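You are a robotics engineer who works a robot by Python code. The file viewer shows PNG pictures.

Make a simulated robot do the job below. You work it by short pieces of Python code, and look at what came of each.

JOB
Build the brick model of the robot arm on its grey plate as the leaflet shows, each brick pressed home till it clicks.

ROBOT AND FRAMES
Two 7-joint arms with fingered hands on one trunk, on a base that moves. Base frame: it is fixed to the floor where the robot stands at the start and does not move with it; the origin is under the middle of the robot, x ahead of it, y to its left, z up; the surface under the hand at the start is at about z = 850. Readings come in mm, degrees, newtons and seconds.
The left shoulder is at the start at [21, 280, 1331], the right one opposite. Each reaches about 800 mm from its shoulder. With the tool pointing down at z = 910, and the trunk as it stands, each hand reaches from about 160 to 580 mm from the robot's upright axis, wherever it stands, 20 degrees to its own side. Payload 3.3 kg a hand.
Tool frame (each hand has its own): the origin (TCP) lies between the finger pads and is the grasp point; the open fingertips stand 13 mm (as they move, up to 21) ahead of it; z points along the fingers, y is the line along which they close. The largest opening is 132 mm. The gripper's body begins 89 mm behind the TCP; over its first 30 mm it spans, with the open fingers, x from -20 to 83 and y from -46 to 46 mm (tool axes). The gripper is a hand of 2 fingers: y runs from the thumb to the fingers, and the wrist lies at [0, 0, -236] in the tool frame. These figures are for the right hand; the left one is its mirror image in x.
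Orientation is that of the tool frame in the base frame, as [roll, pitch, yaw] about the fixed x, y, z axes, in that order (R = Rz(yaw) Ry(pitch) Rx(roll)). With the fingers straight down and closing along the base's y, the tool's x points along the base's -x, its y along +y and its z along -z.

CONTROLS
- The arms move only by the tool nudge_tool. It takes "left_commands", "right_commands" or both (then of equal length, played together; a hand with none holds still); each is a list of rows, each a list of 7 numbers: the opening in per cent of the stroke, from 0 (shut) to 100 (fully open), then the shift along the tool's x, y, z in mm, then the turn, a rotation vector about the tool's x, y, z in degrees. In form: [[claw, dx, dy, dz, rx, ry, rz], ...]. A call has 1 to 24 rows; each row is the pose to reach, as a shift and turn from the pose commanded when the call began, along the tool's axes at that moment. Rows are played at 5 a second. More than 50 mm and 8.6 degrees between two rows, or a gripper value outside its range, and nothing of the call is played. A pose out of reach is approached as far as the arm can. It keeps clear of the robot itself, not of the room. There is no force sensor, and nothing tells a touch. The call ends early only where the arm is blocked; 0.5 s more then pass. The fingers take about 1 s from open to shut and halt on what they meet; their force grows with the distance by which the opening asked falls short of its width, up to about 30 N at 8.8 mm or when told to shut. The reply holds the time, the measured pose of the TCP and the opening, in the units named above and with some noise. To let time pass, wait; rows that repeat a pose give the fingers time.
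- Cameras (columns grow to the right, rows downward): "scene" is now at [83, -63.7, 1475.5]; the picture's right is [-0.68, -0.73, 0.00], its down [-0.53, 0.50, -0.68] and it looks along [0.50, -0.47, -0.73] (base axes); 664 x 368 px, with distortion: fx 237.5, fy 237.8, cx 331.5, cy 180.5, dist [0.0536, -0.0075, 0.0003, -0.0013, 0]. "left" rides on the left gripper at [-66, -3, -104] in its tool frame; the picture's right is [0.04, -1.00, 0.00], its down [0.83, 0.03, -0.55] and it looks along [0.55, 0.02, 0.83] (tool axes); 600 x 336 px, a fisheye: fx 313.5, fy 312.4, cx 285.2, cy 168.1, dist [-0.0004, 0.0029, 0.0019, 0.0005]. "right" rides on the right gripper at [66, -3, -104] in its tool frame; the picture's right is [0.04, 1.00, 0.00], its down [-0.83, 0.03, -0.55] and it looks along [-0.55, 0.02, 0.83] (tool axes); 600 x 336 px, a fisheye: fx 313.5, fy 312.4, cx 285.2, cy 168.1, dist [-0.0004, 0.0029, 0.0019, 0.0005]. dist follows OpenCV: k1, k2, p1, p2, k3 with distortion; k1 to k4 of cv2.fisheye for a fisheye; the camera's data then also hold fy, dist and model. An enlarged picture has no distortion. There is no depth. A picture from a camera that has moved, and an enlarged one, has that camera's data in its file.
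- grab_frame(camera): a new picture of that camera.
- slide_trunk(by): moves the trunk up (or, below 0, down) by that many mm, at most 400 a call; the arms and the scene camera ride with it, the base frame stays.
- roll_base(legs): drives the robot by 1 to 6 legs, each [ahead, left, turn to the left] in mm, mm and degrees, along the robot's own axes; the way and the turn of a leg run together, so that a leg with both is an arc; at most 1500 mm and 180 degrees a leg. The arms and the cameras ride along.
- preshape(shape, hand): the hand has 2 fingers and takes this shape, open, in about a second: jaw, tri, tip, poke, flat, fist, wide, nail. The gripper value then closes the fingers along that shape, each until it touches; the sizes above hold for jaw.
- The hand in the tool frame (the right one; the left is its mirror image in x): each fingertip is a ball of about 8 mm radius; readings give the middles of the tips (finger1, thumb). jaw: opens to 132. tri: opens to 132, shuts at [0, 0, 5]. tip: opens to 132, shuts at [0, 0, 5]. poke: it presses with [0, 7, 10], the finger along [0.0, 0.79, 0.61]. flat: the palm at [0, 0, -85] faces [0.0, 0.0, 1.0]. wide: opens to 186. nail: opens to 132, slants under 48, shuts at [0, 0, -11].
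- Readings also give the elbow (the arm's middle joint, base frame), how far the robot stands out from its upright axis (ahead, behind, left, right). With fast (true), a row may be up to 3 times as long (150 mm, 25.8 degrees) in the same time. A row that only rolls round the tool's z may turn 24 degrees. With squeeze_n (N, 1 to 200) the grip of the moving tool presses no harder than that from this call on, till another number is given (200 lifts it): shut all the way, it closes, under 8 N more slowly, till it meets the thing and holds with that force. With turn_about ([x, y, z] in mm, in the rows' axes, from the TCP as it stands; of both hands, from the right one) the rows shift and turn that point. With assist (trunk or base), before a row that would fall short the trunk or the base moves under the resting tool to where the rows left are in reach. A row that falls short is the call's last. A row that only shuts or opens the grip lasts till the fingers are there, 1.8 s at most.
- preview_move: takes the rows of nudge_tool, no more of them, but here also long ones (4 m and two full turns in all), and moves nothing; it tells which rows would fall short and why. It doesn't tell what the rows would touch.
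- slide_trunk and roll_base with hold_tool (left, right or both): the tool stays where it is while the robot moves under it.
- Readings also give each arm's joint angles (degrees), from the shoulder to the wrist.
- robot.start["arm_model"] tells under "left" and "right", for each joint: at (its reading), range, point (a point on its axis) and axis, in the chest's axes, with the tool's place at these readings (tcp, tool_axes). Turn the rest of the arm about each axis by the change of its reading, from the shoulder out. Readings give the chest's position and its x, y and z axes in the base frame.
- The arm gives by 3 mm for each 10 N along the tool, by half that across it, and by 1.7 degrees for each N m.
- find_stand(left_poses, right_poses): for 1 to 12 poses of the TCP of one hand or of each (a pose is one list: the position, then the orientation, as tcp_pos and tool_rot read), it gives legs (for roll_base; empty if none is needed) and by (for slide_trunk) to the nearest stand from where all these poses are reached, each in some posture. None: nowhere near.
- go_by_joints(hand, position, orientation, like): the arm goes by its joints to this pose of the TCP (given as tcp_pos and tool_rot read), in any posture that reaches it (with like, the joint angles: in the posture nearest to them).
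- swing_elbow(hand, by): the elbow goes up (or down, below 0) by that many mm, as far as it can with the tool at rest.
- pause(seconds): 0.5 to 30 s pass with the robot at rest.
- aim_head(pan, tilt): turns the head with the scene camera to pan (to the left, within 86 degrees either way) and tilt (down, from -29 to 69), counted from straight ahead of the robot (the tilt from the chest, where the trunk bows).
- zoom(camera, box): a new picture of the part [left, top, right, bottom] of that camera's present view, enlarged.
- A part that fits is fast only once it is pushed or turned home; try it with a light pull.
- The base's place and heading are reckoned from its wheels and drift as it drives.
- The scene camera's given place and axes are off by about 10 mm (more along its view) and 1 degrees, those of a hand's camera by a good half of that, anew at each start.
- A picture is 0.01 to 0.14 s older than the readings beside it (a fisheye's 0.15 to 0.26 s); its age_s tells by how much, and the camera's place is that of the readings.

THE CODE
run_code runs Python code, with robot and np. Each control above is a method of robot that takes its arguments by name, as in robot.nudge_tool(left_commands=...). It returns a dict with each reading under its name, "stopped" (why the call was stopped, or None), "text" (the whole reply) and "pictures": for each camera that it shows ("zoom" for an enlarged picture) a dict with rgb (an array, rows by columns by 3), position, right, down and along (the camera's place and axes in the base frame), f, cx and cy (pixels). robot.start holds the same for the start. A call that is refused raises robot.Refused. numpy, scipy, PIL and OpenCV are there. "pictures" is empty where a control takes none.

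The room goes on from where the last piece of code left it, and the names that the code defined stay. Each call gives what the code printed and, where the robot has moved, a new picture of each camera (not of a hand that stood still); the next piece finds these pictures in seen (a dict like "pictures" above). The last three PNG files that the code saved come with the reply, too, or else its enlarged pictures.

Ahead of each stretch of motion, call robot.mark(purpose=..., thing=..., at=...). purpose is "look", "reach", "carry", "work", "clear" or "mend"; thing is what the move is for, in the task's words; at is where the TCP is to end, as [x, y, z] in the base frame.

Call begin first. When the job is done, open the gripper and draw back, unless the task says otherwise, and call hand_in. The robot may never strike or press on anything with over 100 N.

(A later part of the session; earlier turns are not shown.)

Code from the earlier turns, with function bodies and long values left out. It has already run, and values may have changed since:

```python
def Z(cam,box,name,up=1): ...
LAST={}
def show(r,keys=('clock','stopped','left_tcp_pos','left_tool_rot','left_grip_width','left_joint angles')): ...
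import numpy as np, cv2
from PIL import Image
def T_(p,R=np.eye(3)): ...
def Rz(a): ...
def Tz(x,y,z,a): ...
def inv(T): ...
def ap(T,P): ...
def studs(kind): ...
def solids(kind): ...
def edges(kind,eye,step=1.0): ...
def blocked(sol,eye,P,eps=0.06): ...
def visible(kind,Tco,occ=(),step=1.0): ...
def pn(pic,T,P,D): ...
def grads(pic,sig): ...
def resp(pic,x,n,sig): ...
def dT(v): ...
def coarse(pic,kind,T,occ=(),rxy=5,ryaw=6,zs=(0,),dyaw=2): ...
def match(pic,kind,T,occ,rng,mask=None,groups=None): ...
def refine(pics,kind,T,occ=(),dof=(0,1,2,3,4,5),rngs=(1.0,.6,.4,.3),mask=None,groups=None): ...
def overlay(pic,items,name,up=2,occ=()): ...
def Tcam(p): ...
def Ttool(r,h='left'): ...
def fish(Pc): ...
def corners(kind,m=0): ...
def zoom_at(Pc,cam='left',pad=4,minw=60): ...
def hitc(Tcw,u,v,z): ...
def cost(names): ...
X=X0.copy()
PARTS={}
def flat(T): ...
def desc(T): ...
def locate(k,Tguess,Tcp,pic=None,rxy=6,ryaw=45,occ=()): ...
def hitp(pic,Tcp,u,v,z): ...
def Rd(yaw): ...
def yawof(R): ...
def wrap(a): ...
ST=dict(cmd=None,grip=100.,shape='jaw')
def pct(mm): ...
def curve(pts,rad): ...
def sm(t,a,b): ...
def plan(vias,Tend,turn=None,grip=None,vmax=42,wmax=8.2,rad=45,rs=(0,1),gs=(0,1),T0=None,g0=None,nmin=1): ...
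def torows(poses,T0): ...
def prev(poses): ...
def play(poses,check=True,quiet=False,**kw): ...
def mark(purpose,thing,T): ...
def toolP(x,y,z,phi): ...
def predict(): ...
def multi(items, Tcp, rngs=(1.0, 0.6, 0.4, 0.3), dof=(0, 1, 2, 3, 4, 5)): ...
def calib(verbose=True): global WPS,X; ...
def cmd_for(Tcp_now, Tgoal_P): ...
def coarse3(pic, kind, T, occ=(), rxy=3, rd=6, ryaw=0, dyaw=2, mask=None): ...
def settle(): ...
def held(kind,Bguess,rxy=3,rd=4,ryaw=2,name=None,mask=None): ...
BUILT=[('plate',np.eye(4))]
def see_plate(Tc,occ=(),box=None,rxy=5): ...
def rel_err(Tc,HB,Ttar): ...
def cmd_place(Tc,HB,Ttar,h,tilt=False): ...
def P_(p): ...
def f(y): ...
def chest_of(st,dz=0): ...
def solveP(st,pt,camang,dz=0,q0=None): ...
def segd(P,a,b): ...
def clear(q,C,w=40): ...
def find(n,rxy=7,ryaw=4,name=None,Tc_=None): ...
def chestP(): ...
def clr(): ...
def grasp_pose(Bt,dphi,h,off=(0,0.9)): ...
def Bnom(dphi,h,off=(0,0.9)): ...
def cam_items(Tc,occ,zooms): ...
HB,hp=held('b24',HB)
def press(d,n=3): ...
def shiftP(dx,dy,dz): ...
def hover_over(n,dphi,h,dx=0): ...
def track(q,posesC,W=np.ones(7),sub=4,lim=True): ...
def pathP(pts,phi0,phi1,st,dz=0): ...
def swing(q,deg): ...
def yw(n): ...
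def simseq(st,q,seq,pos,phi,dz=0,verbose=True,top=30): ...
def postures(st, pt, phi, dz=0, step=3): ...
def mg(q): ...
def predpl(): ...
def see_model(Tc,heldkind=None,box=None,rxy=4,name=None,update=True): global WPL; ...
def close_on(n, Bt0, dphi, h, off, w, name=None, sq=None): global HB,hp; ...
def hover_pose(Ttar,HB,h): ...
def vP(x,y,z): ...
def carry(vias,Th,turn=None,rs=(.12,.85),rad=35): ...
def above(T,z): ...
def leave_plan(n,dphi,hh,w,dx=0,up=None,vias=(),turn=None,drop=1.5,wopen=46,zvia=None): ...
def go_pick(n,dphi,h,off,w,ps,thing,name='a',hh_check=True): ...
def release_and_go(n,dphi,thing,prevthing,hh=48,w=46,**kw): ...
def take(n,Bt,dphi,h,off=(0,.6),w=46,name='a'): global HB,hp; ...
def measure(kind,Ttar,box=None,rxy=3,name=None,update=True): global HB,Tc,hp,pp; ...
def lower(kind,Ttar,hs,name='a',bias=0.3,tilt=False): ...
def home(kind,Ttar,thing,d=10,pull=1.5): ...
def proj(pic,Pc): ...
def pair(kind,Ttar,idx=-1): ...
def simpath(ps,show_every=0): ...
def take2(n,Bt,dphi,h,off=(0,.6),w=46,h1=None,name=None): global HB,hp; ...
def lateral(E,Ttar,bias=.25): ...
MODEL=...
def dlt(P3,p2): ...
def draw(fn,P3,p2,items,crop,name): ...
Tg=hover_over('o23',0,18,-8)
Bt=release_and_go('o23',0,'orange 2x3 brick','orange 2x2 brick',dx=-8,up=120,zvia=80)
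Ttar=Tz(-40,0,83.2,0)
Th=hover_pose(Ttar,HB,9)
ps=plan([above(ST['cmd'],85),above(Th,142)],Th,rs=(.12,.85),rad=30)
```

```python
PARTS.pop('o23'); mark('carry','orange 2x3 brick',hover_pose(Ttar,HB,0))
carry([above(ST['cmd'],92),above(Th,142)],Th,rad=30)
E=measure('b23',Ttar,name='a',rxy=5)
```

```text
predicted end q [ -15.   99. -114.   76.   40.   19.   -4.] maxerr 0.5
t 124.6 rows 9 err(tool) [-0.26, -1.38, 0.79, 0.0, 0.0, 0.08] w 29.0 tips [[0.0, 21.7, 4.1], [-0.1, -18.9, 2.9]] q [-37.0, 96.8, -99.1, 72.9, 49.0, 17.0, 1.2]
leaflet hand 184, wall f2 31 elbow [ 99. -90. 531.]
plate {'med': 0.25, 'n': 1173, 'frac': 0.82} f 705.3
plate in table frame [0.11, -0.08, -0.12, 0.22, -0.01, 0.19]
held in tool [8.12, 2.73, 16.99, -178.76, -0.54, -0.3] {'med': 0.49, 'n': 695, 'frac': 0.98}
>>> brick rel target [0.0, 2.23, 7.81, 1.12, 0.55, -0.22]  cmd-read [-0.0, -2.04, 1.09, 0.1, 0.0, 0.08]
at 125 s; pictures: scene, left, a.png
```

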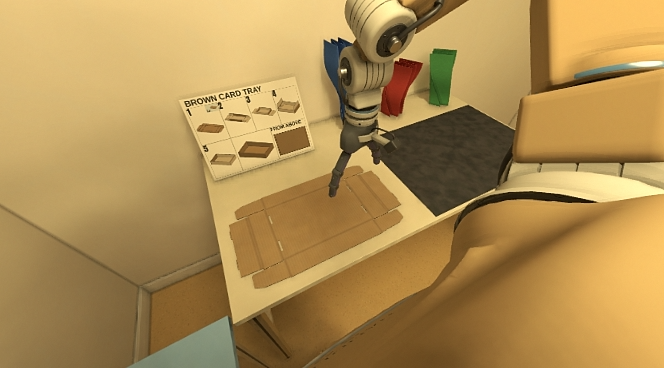

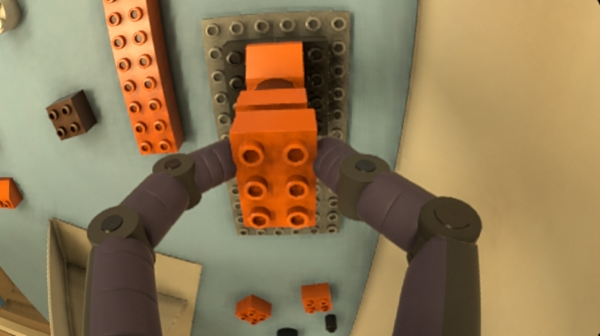

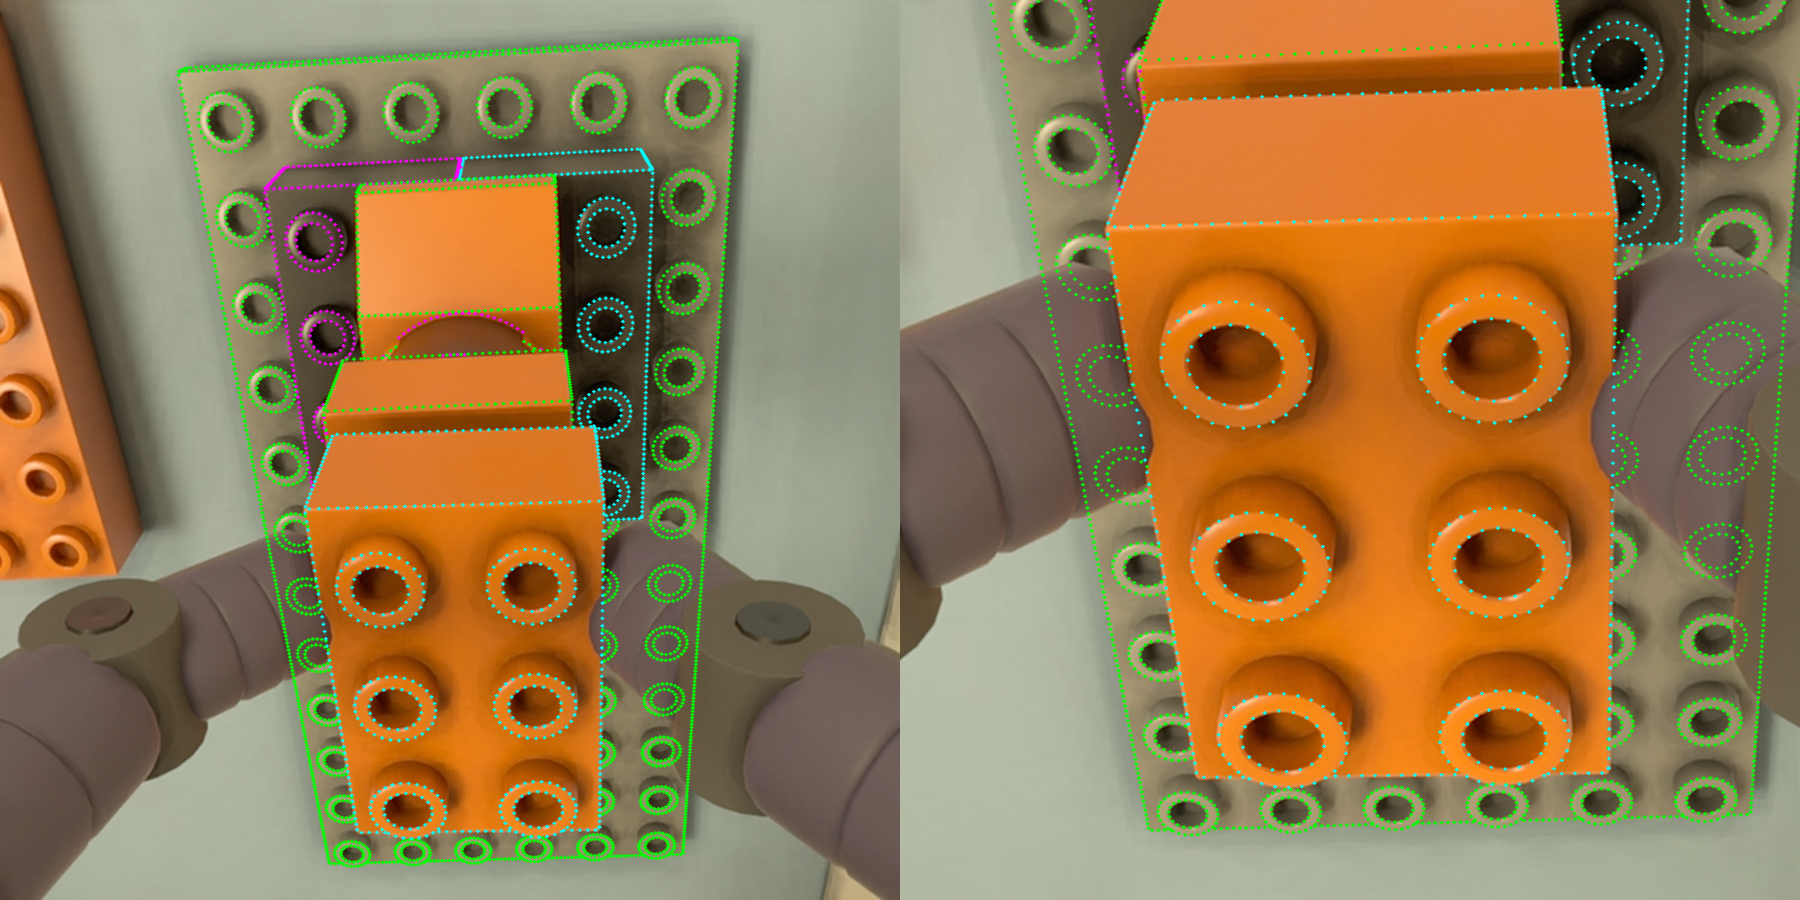

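```python
def seat(kind,Ttar,thing,d=11.5,tilt=True,hs=(6.0,3.3)):
    global E
    E=lower(kind,Ttar,list(hs),bias=.3,name=None,tilt=tilt); print('lateral',lateral(E,Ttar))
    if lateral(E,Ttar)>=.6 and lateral(E,Ttar)<3:
        E=lower(kind,Ttar,[max(E[2,3],4.6),3.0],bias=.3,name=None); print('lateral',lateral(E,Ttar))
    if lateral(E,Ttar)<.6 and E[2,3]<4.5 and abs(desc(E)[5])<1.2: E=home(kind,Ttar,thing,d=d)
    else: print('NOT PRESSED'); measure(kind,Ttar,name='a')
seat('b23',Ttar,'orange 2x3 brick')
```

```text
t 126.6 rows 2 err(tool) [0.69, -1.05, -0.07, 0.02, -0.05, -0.19] w 28.9 tips [[0.0, 21.7, 4.1], [-0.2, -19.0, 4.3]] q [-36.8, 95.5, -99.4, 71.0, 49.8, 18.2, 2.6]
plate {'med': 0.25, 'n': 1183, 'frac': 0.82} f 705.7
plate in table frame [1.03, -0.31, 0.13, -0.05, 0.08, 0.19]
held in tool [8.12, 2.56, 17.05, -178.73, -0.75, -0.29] {'med': 0.44, 'n': 695, 'frac': 0.98}
>>> brick rel target [-0.23, -1.18, 4.07, 0.21, 0.17, 0.25]  cmd-read [0.55, -0.88, -0.07, 0.02, -0.05, -0.19]
lateral 1.2697728776003216
t 127.8 rows 2 err(tool) [-0.22, -0.44, -0.23, -0.08, -0.05, 0.06] w 28.9 tips [[0.0, 21.7, 4.1], [-0.2, -19.0, 4.3]] q [-36.7, 95.5, -99.1, 70.7, 49.5, 18.5, 2.2]
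plate {'med': 0.25, 'n': 1165, 'frac': 0.81} f 702.0
plate in table frame [0.29, -0.35, 0.08, 0.1, -0.05, 0.25]
held in tool [8.27, 2.58, 17.03, -178.89, -0.32, -0.4] {'med': 0.49, 'n': 693, 'frac': 0.97}
>>> brick rel target [0.59, -0.26, 3.35, 0.01, -0.22, -0.09]  cmd-read [-0.27, -0.31, -0.23, 0.12, 0.05, -0.04]
lateral 0.4262405972817302
t 129.1 rows 3 err(tool) [0.63, 0.23, -7.11, 0.42, -0.05, 0.06] w 29.1 tips [[0.0, 21.7, 4.1], [0.6, -18.4, 3.0]] q [-36.3, 94.6, -98.5, 69.8, 48.4, 18.4, 2.0]
plate {'med': 0.26, 'n': 1176, 'frac': 0.78} f 688.4
plate in table frame [0.96, -0.43, 0.16, 0.12, -0.0, 0.24]
held in tool [7.89, 2.39, 15.5, -178.94, -0.83, -0.43] {'med': 0.45, 'n': 676, 'frac': 0.95}
>>> brick rel target [0.09, -0.24, 0.11, 0.24, 0.43, -0.16]  cmd-read [0.5, 0.18, -7.12, 0.42, -0.15, 0.06]
t 130.5 rows 2 err(tool) [-0.61, 0.17, -0.17, 0.02, -0.15, -0.24] w 29.2 tips [[0.0, 21.7, 4.1], [0.1, -18.7, 4.4]] q [-36.6, 95.3, -99.0, 70.8, 49.2, 18.3, 2.0]
plate {'med': 0.25, 'n': 1134, 'frac': 0.79} f 703.1
plate in table frame [-1.28, -2.22, 1.55, -0.8, 0.73, 0.07]
held in tool [7.6, 2.45, 16.59, -179.35, -1.51, -0.27] {'med': 0.46, 'n': 680, 'frac': 0.96}
>>> brick rel target [0.04, -0.21, 0.25, 0.25, 0.39, -0.16]  cmd-read [-0.51, 0.13, -0.27, -0.08, -0.15, 0.06]
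PULLED
at 131 s; pictures: scene, left, a.png, b.png
```

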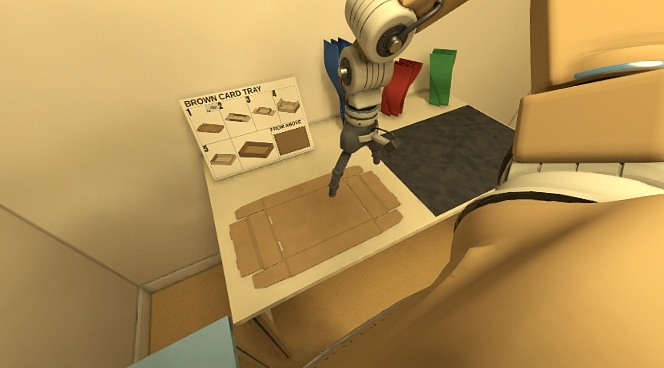

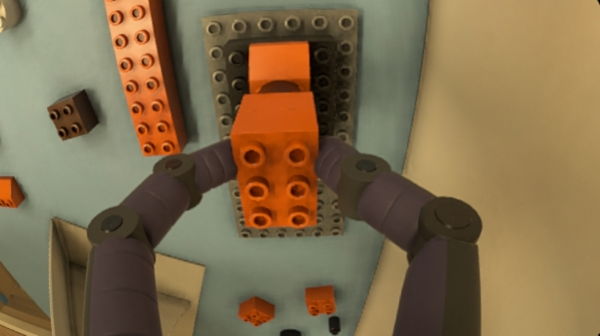

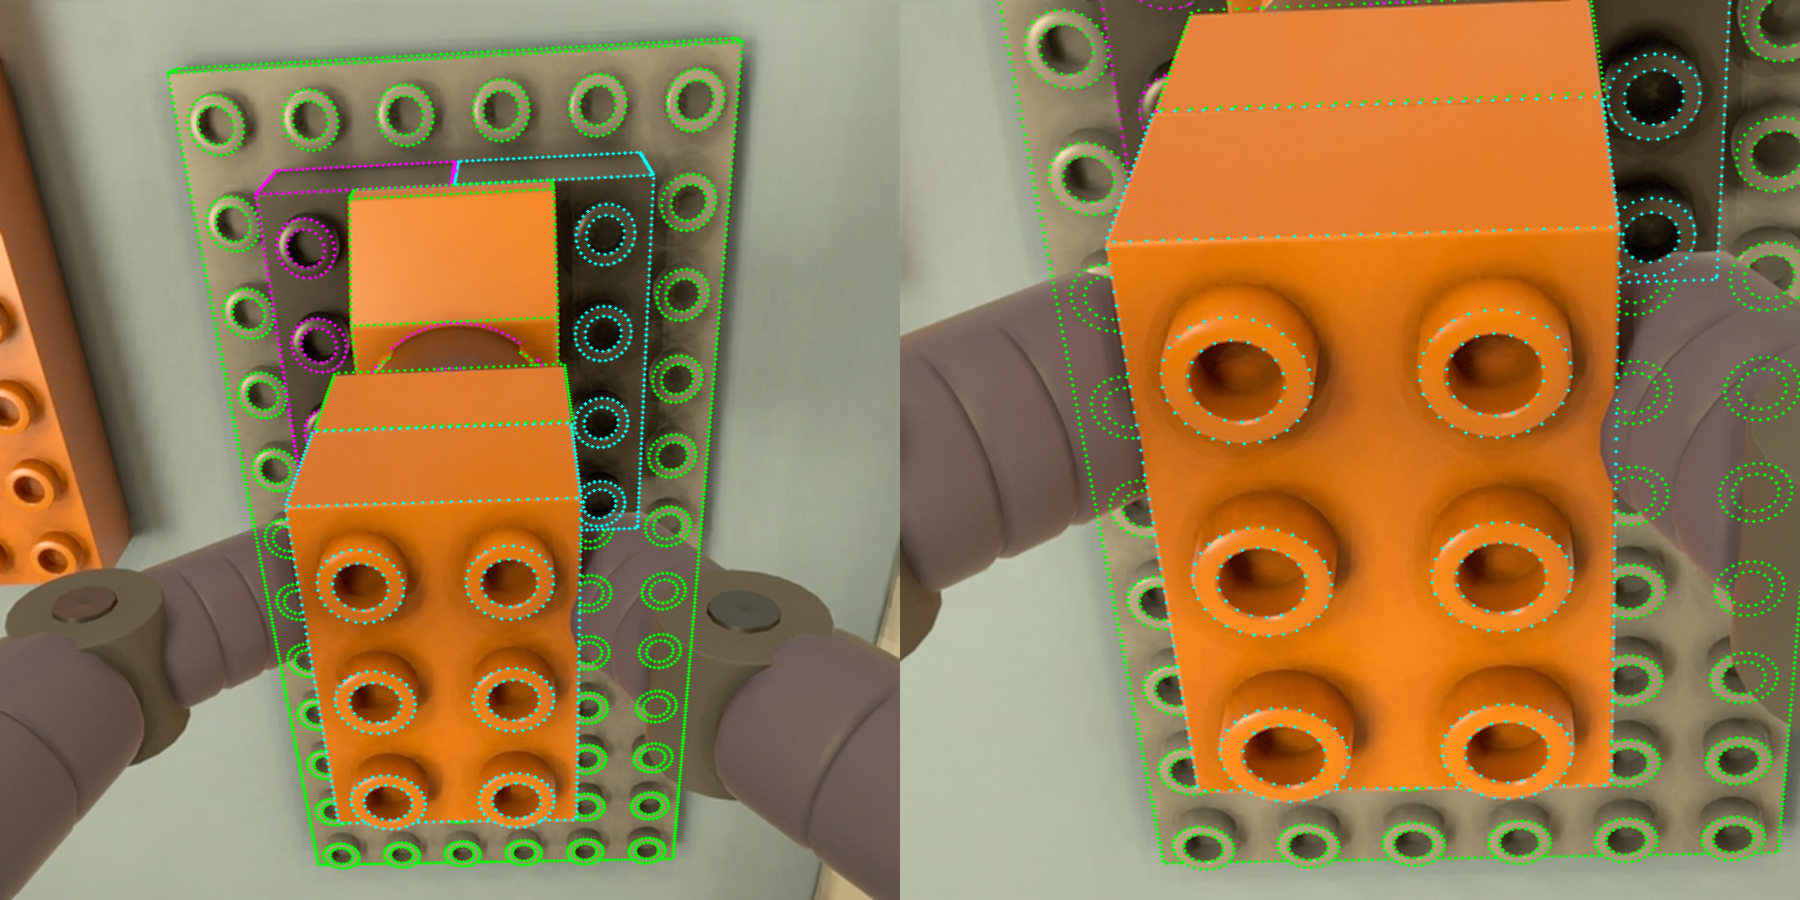

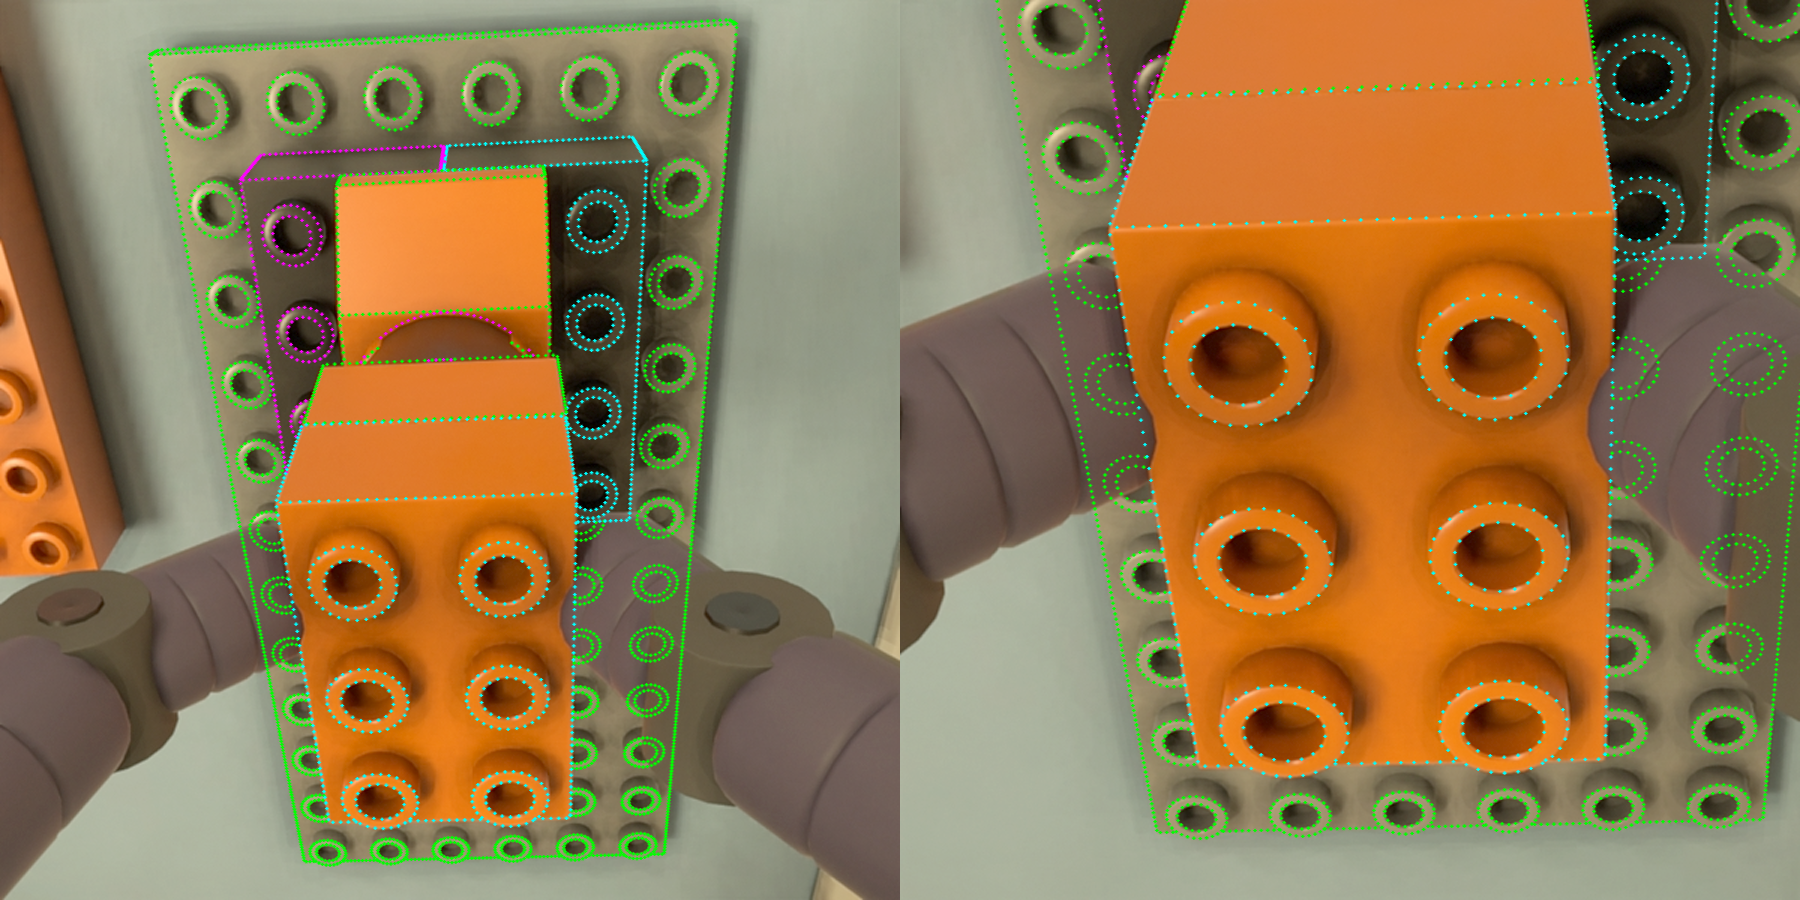

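```python
BUILT.append(('b23',Ttar.copy()))
ps=leave_plan('kp',90,42,44,up=132,zvia=62,vias=[vP(-25,-130,110)]); simpath(ps,3)
print(prev(ps+[(30,hover_over('kp',90,11))]).split('\n')[0])
```

```text
kp rows 15 predicted end q [-42.  52. -93. 130.  79. -45. -30.] maxerr 0.0 leaflet f2b 123, wall upper 240 | every row is in reach
     [-47.   2. 100.] [-36, 96, -98, 72, 47, 18, 1] 0.0 leaflet hand 183, wall f2 34
     [-43. -25. 127.] [-39, 102, -100, 85, 50, 14, -4] 0.0 leaflet hand 163, wall f2 61
     [ -23. -140.  108.] [-39, 102, -99, 113, 48, -5, -7] 0.0 leaflet hand 100, wall upper 124
     [   2. -255.   87.] [-38, 89, -100, 130, 56, -26, -12] 0.0 leaflet f1b 75, wall upper 136
     [  26. -369.   66.] [-43, 59, -97, 136, 81, -41, -33] 0.0 leaflet f2b 116, wall upper 213
every row is in reach
at 131 s; pictures: scene
```

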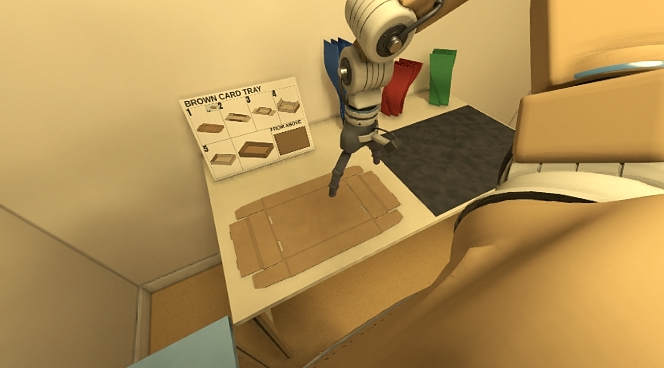

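```python
Bt=release_and_go('kp',90,'black 2x2 plate','orange 2x3 brick',hh=42,w=44,up=132,zvia=62,vias=[vP(-25,-130,110)])
```

```text
kp rows 15 predicted end q [-42.  52. -93. 130.  79. -45. -30.] maxerr 0.0 leaflet f2b 123, wall upper 240 | every row is in reach
t 135.3 rows 13 err(tool) [-1.06, 1.76, -1.88, 0.2, 0.1, -0.1] w 43.8 tips [[0.3, 31.3, 6.2], [-0.2, -30.8, 5.1]] q [-50.1, 52.6, -83.1, 129.8, 73.5, -43.0, -29.4]
leaflet f2b 125, wall upper 243 elbow [ -28. -201.  398.]
kp [32.7, -391.42, 0.14, 0.0, 0.0, -31.72] moved [0.9 2.8 0.1] {'med': 0.31, 'n': 506, 'frac': 0.99}
in tool [4.31, -1.62, 43.94, -180.0, 0.2, 90.08]
at 136 s; pictures: scene, left, b.png
```

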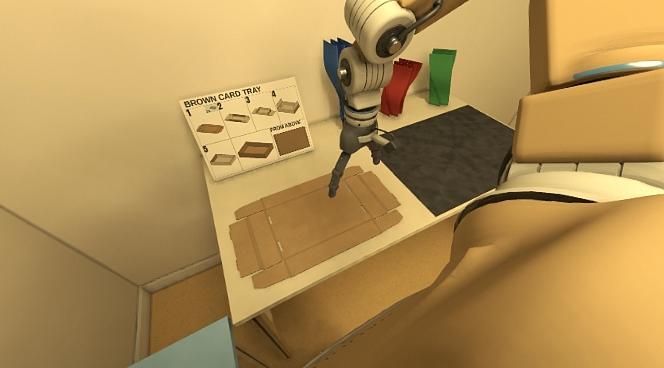

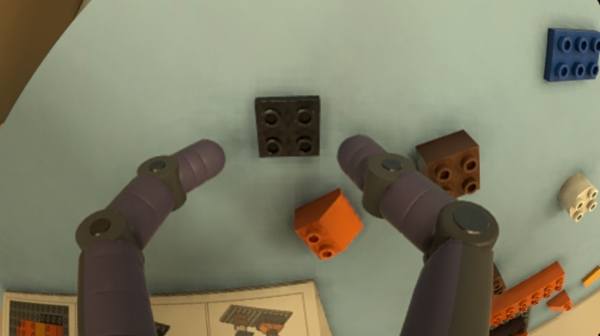

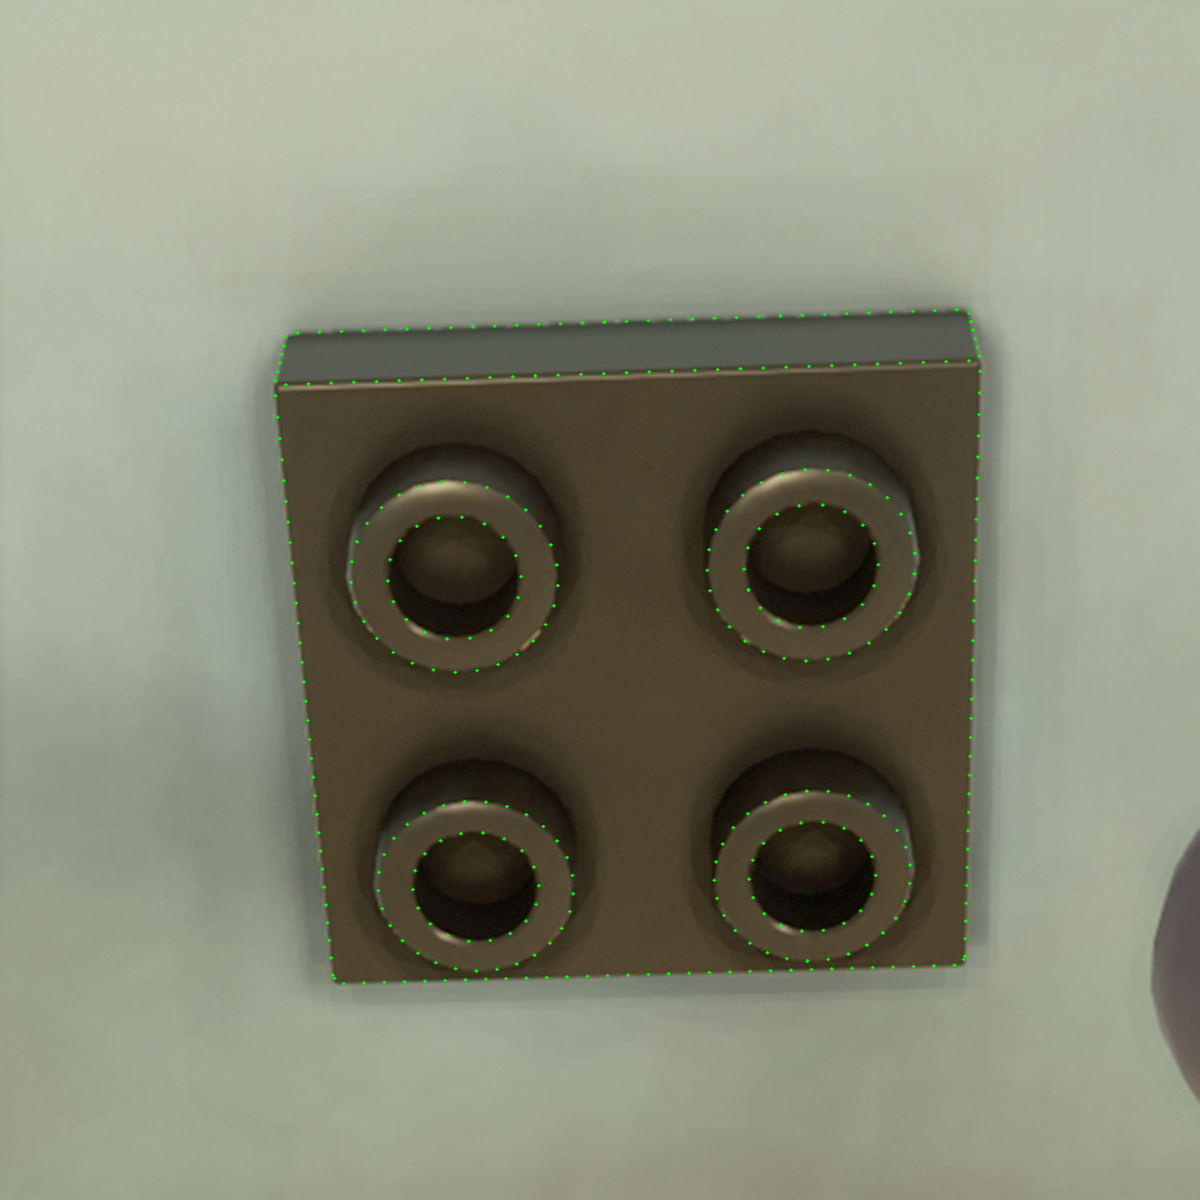

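```python
def look_part(k,Bn,name=None):
    T=inv(X)@Bn; pic=zoom_at(ap(T,corners(k,5))); T=coarse3(pic,k,T,rxy=3.5,rd=4.5); T,info=refine(pic,k,T,dof=(0,1,2,5)); print('in tool',desc(X@T),info)
    if name: overlay(pic,[(k,T)],name)
    return X@T
off=(0,1.0)
play(plan([],grasp_pose(Bt,90,15.5,off),vmax=14,grip=pct(41))); settle(); Bt=look_part('p22',Bnom(90,15.5,off))
Tg=grasp_pose(Bt,90,11.3,off); play([(ST['grip'],Tg)],check=False); settle(); Bt=look_part('p22',Bnom(90,12.5,off),'a')
```

```text
t 137.4 rows 3 err(tool) [-1.06, 0.69, -1.52, 0.2, 0.0, -0.18] w 39.9 tips [[-0.7, 27.8, 6.1], [-0.1, -28.1, 4.8]] q [-45.3, 54.0, -82.8, 123.4, 63.4, -44.8, -17.3]
in tool [-1.14, 1.26, 14.78, 180.0, 0.0, 90.04] {'med': 0.38, 'n': 511, 'frac': 1.0}
t 138.5 rows 1 err(tool) [0.67, 1.34, -3.3, 0.1, 0.0, -0.21] w 41.0 tips [[-0.3, 28.3, 4.8], [-0.1, -28.1, 4.8]] q [-45.2, 53.9, -82.8, 123.0, 63.1, -44.6, -16.8]
in tool [-0.87, 1.23, 13.62, 180.0, 0.0, 90.05] {'med': 0.37, 'n': 510, 'frac': 0.99}
at 139 s; pictures: scene, left, a.png
```

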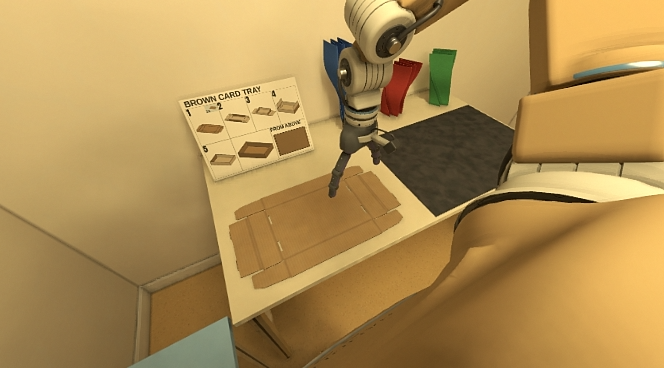

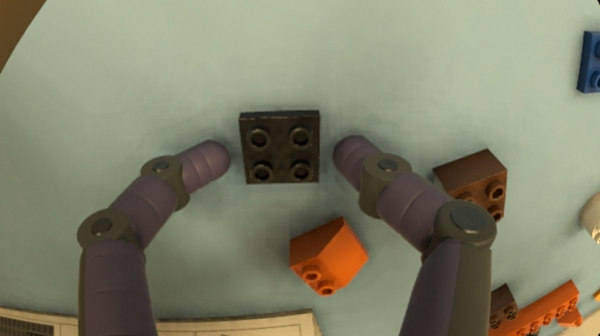

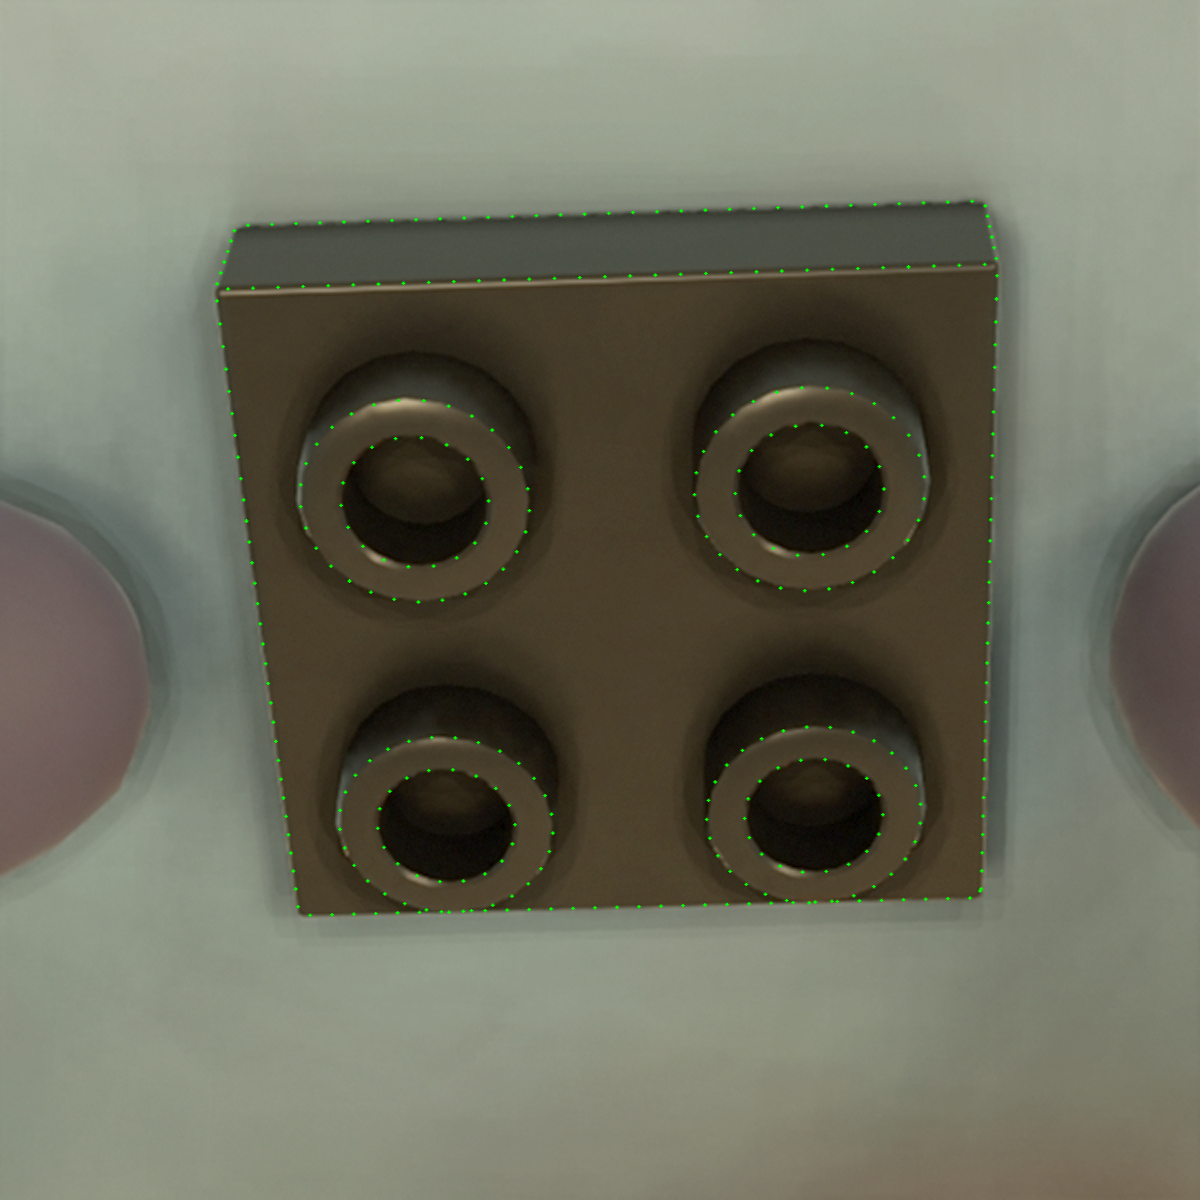

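```python
T0=ST['cmd'].copy()
play([(0,T0),(0,T0)],check=False); settle(); HB,hp=held('p22',Bnom(90,12,off),name='a'); print(LAST['left_grip_width'],LAST['left_fingertips'])
```

```text
t 139.9 rows 2 err(tool) [-0.19, 0.12, -3.4, 0.3, 0.0, -0.21] w 26.9 tips [[0.6, 22.9, 5.0], [-0.8, -20.9, 5.9]] q [-45.3, 53.9, -82.8, 123.1, 63.2, -44.8, -17.0]
held in tool [-0.16, 2.52, 13.75, -179.76, 0.17, 89.86] {'med': 0.42, 'n': 477, 'frac': 0.93}
26.4 [[-0.1, 21.8, 5.1], [-0.1, -20.4, 4.2]]
at 140 s; pictures: scene, left, a.png
```

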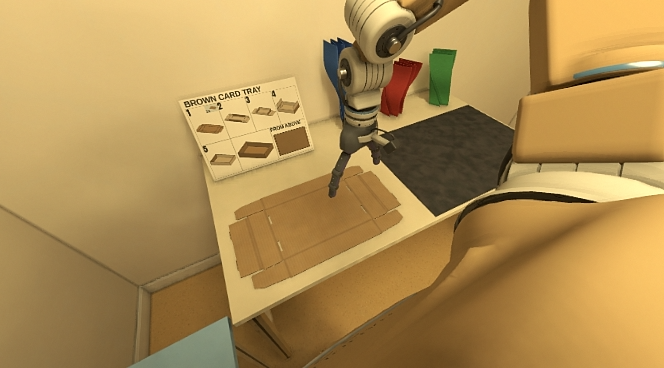

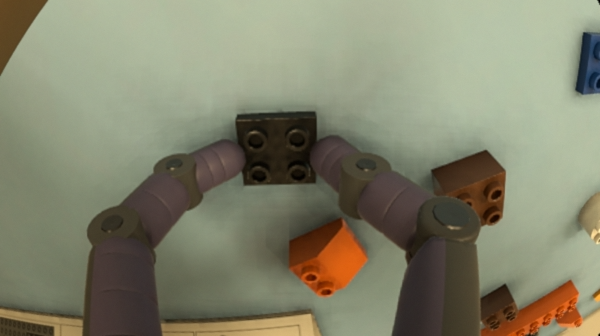

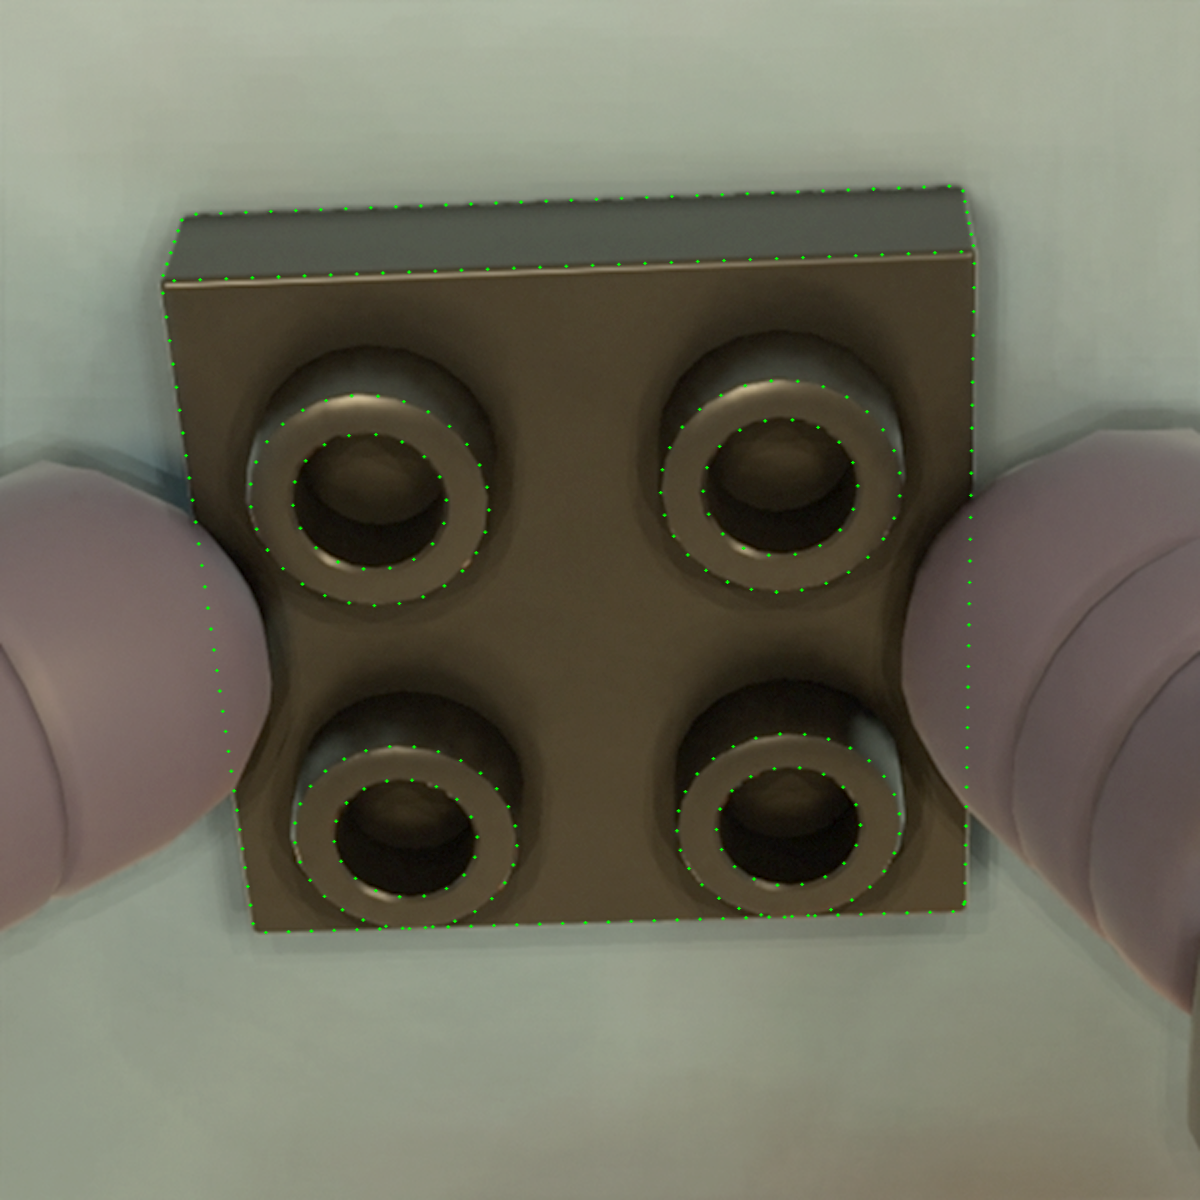

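```python
Ttar=Tz(-32,0,102.4,-90)
mark('carry','black 2x2 plate',hover_pose(Ttar,HB,0))
play([(0,shiftP(0,0,7)),(0,shiftP(0,0,16))],check=False); settle(); HB,hp=held('p22',HB,name='a'); print(LAST['left_grip_width'],LAST['left_fingertips'])
```

```text
t 141.3 rows 2 err(tool) [0.04, -0.2, -0.2, 0.2, -0.2, -0.11] w 15.1 tips [[0.6, 10.4, 3.0], [0.6, -11.2, 1.3]] q [-47.1, 54.2, -82.8, 126.0, 66.7, -44.2, -21.0]
held in tool [-3.62, -0.43, 11.05, 176.27, 2.37, 91.76] {'med': 0.41, 'n': 169, 'frac': 0.34}
0.0 [[-0.4, 8.3, 6.4], [0.5, -5.8, 5.9]]
at 142 s; pictures: scene, left, a.png
```

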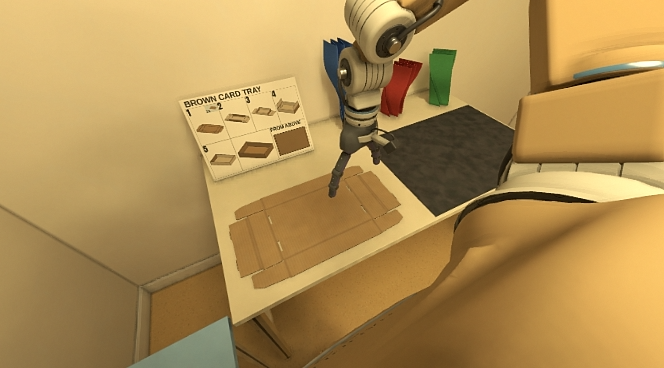

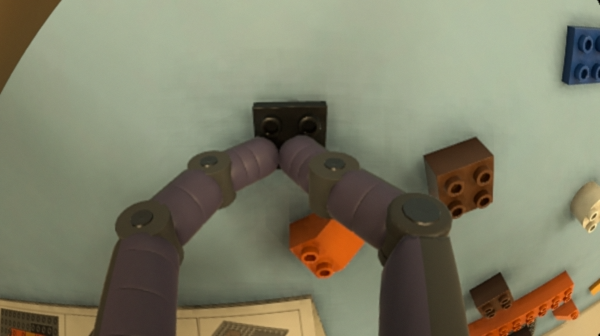

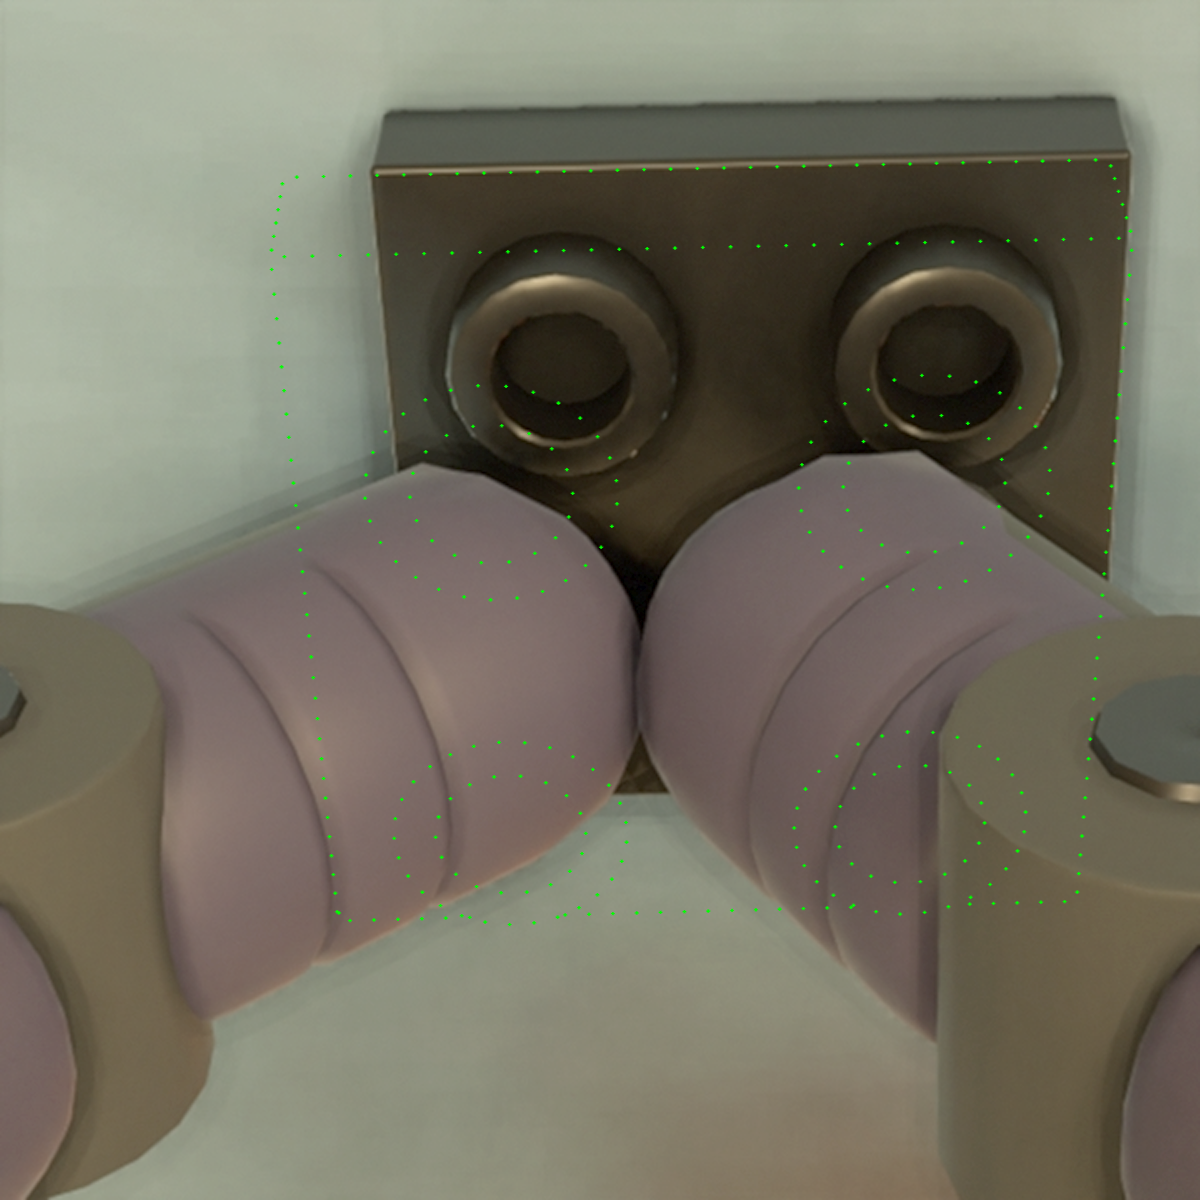

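```python
mark('mend','black 2x2 plate',hover_over('kp',90,10))
play([(pct(30),shiftP(0,0,10)),(pct(60),shiftP(0,0,24))],check=False)
r=robot.preshape(shape='nail',hand='left'); show(r,('clock','stopped','left_tcp_pos','left_grip_width','left_shape','left_fingertips')); ST['grip']=100.; ST['shape']='nail'
settle(); T,pic=find('kp',rxy=9,ryaw=8,name='b'); Bt=X@T; print(desc(Bt))
```

```text
t 142.9 rows 2 err(tool) [0.02, 0.52, -0.2, 0.2, -0.2, -0.11] w 55.1 tips [[-0.5, 35.2, 6.5], [0.2, -37.1, 5.2]] q [-51.3, 54.3, -82.9, 131.7, 73.7, -42.2, -29.6]
clock 143.8 | stopped None | tcp_pos [287.9, -412.5, 900.8] | grip_width 130.7 | shape nail | fingertips [[-0.4, 72.0, 4.8], [-0.2, -73.7, 5.1]]
kp [29.23, -388.51, -0.93, 0.0, 0.0, -32.58] moved [-2.6  5.7 -0.9] {'med': 0.28, 'n': 509, 'frac': 0.99}
[0.4, -2.26, 50.92, -179.9, 0.2, 90.85]
at 144 s; pictures: scene, left, b.png
```

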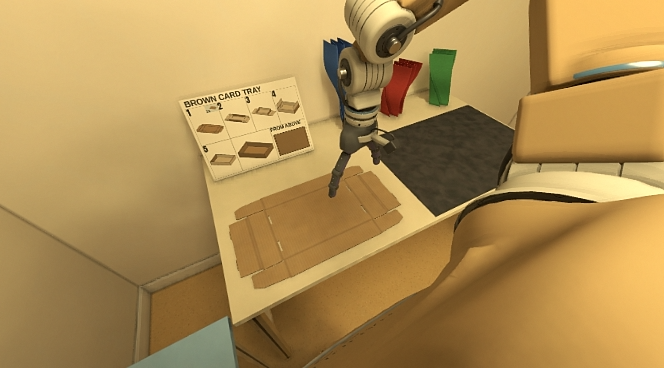

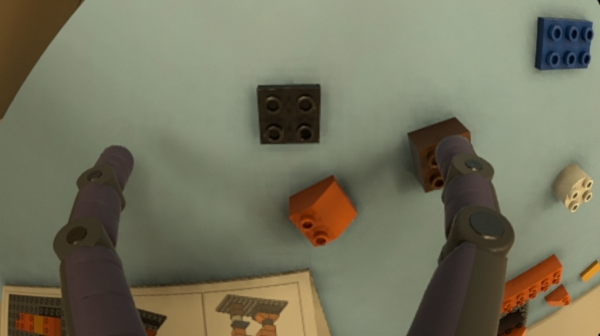

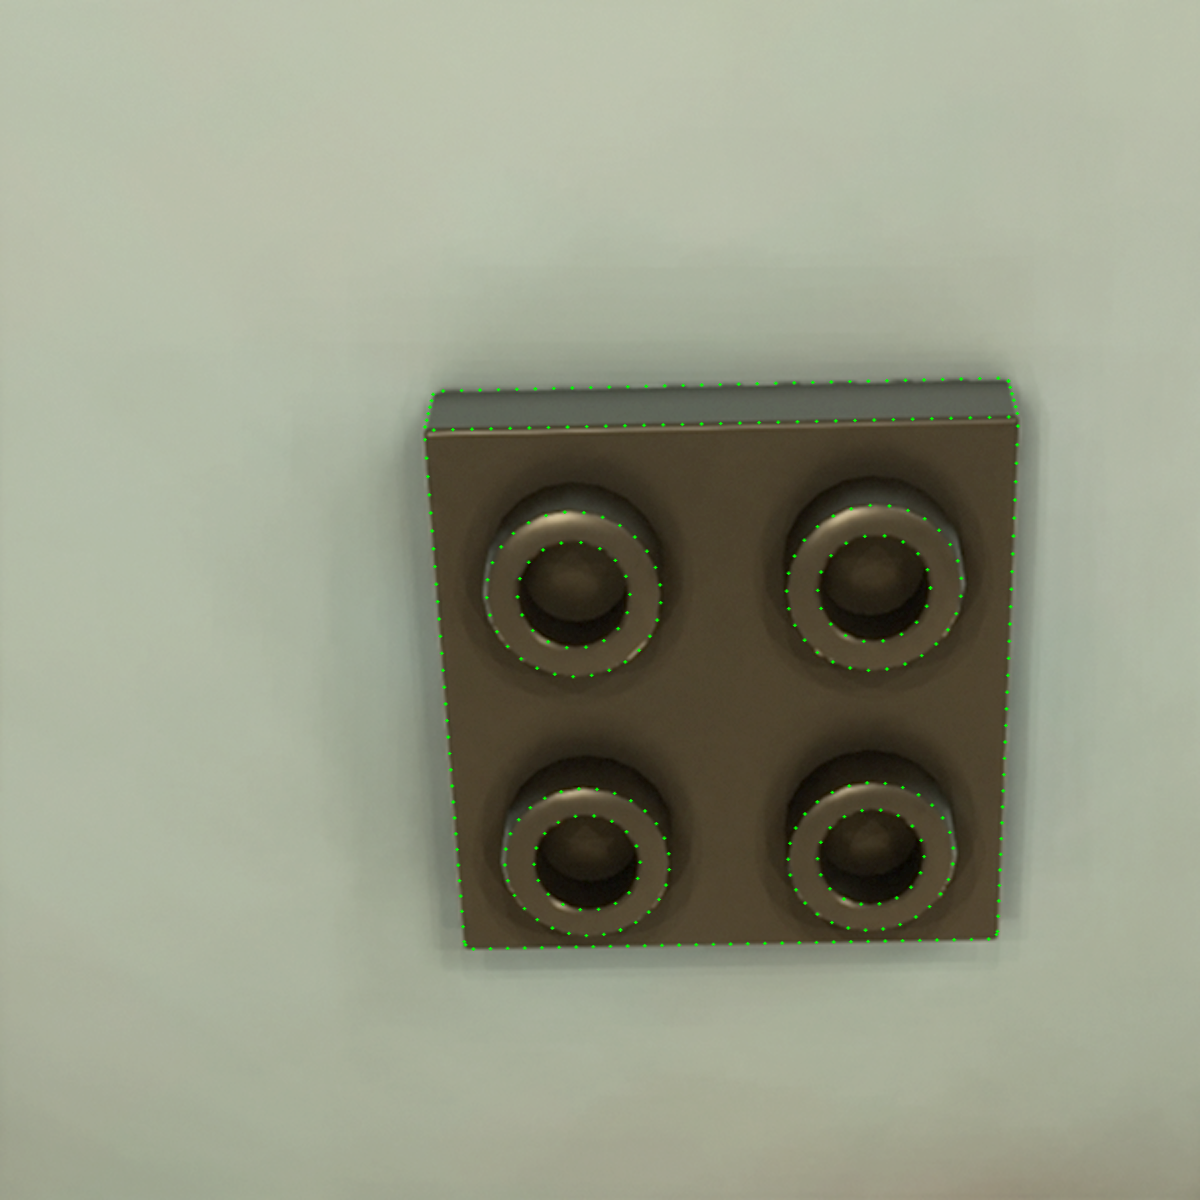

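```python
off=(0,.6)
play([(pct(42),grasp_pose(Bt,90,51,off))]*3+[(pct(42),grasp_pose(Bt,90,38,off)),(pct(42),grasp_pose(Bt,90,26,off))],check=False); settle()
print(LAST['left_grip_width'],LAST['left_fingertips'])
Bt=look_part('p22',Bnom(90,26,off)); z=Z('left',[130,90,440,260],'a',2)
```

```text
t 145.8 rows 5 err(tool) [-0.89, 0.83, 0.09, 0.1, -0.1, 0.04] w 53.9 tips [[0.2, 29.8, -11.4], [-0.2, -37.4, -3.1]] q [-47.6, 54.4, -82.6, 125.6, 66.3, -43.7, -21.4]
40.1 [[-0.3, 28.1, -10.8], [0.7, -30.2, -10.2]]
in tool [0.36, 1.0, 26.21, 180.0, -0.0, 89.82] {'med': 0.38, 'n': 508, 'frac': 0.99}
a 538.5 300.3 285.8 (600, 600, 3)
at 146 s; pictures: scene, left, a.png
```

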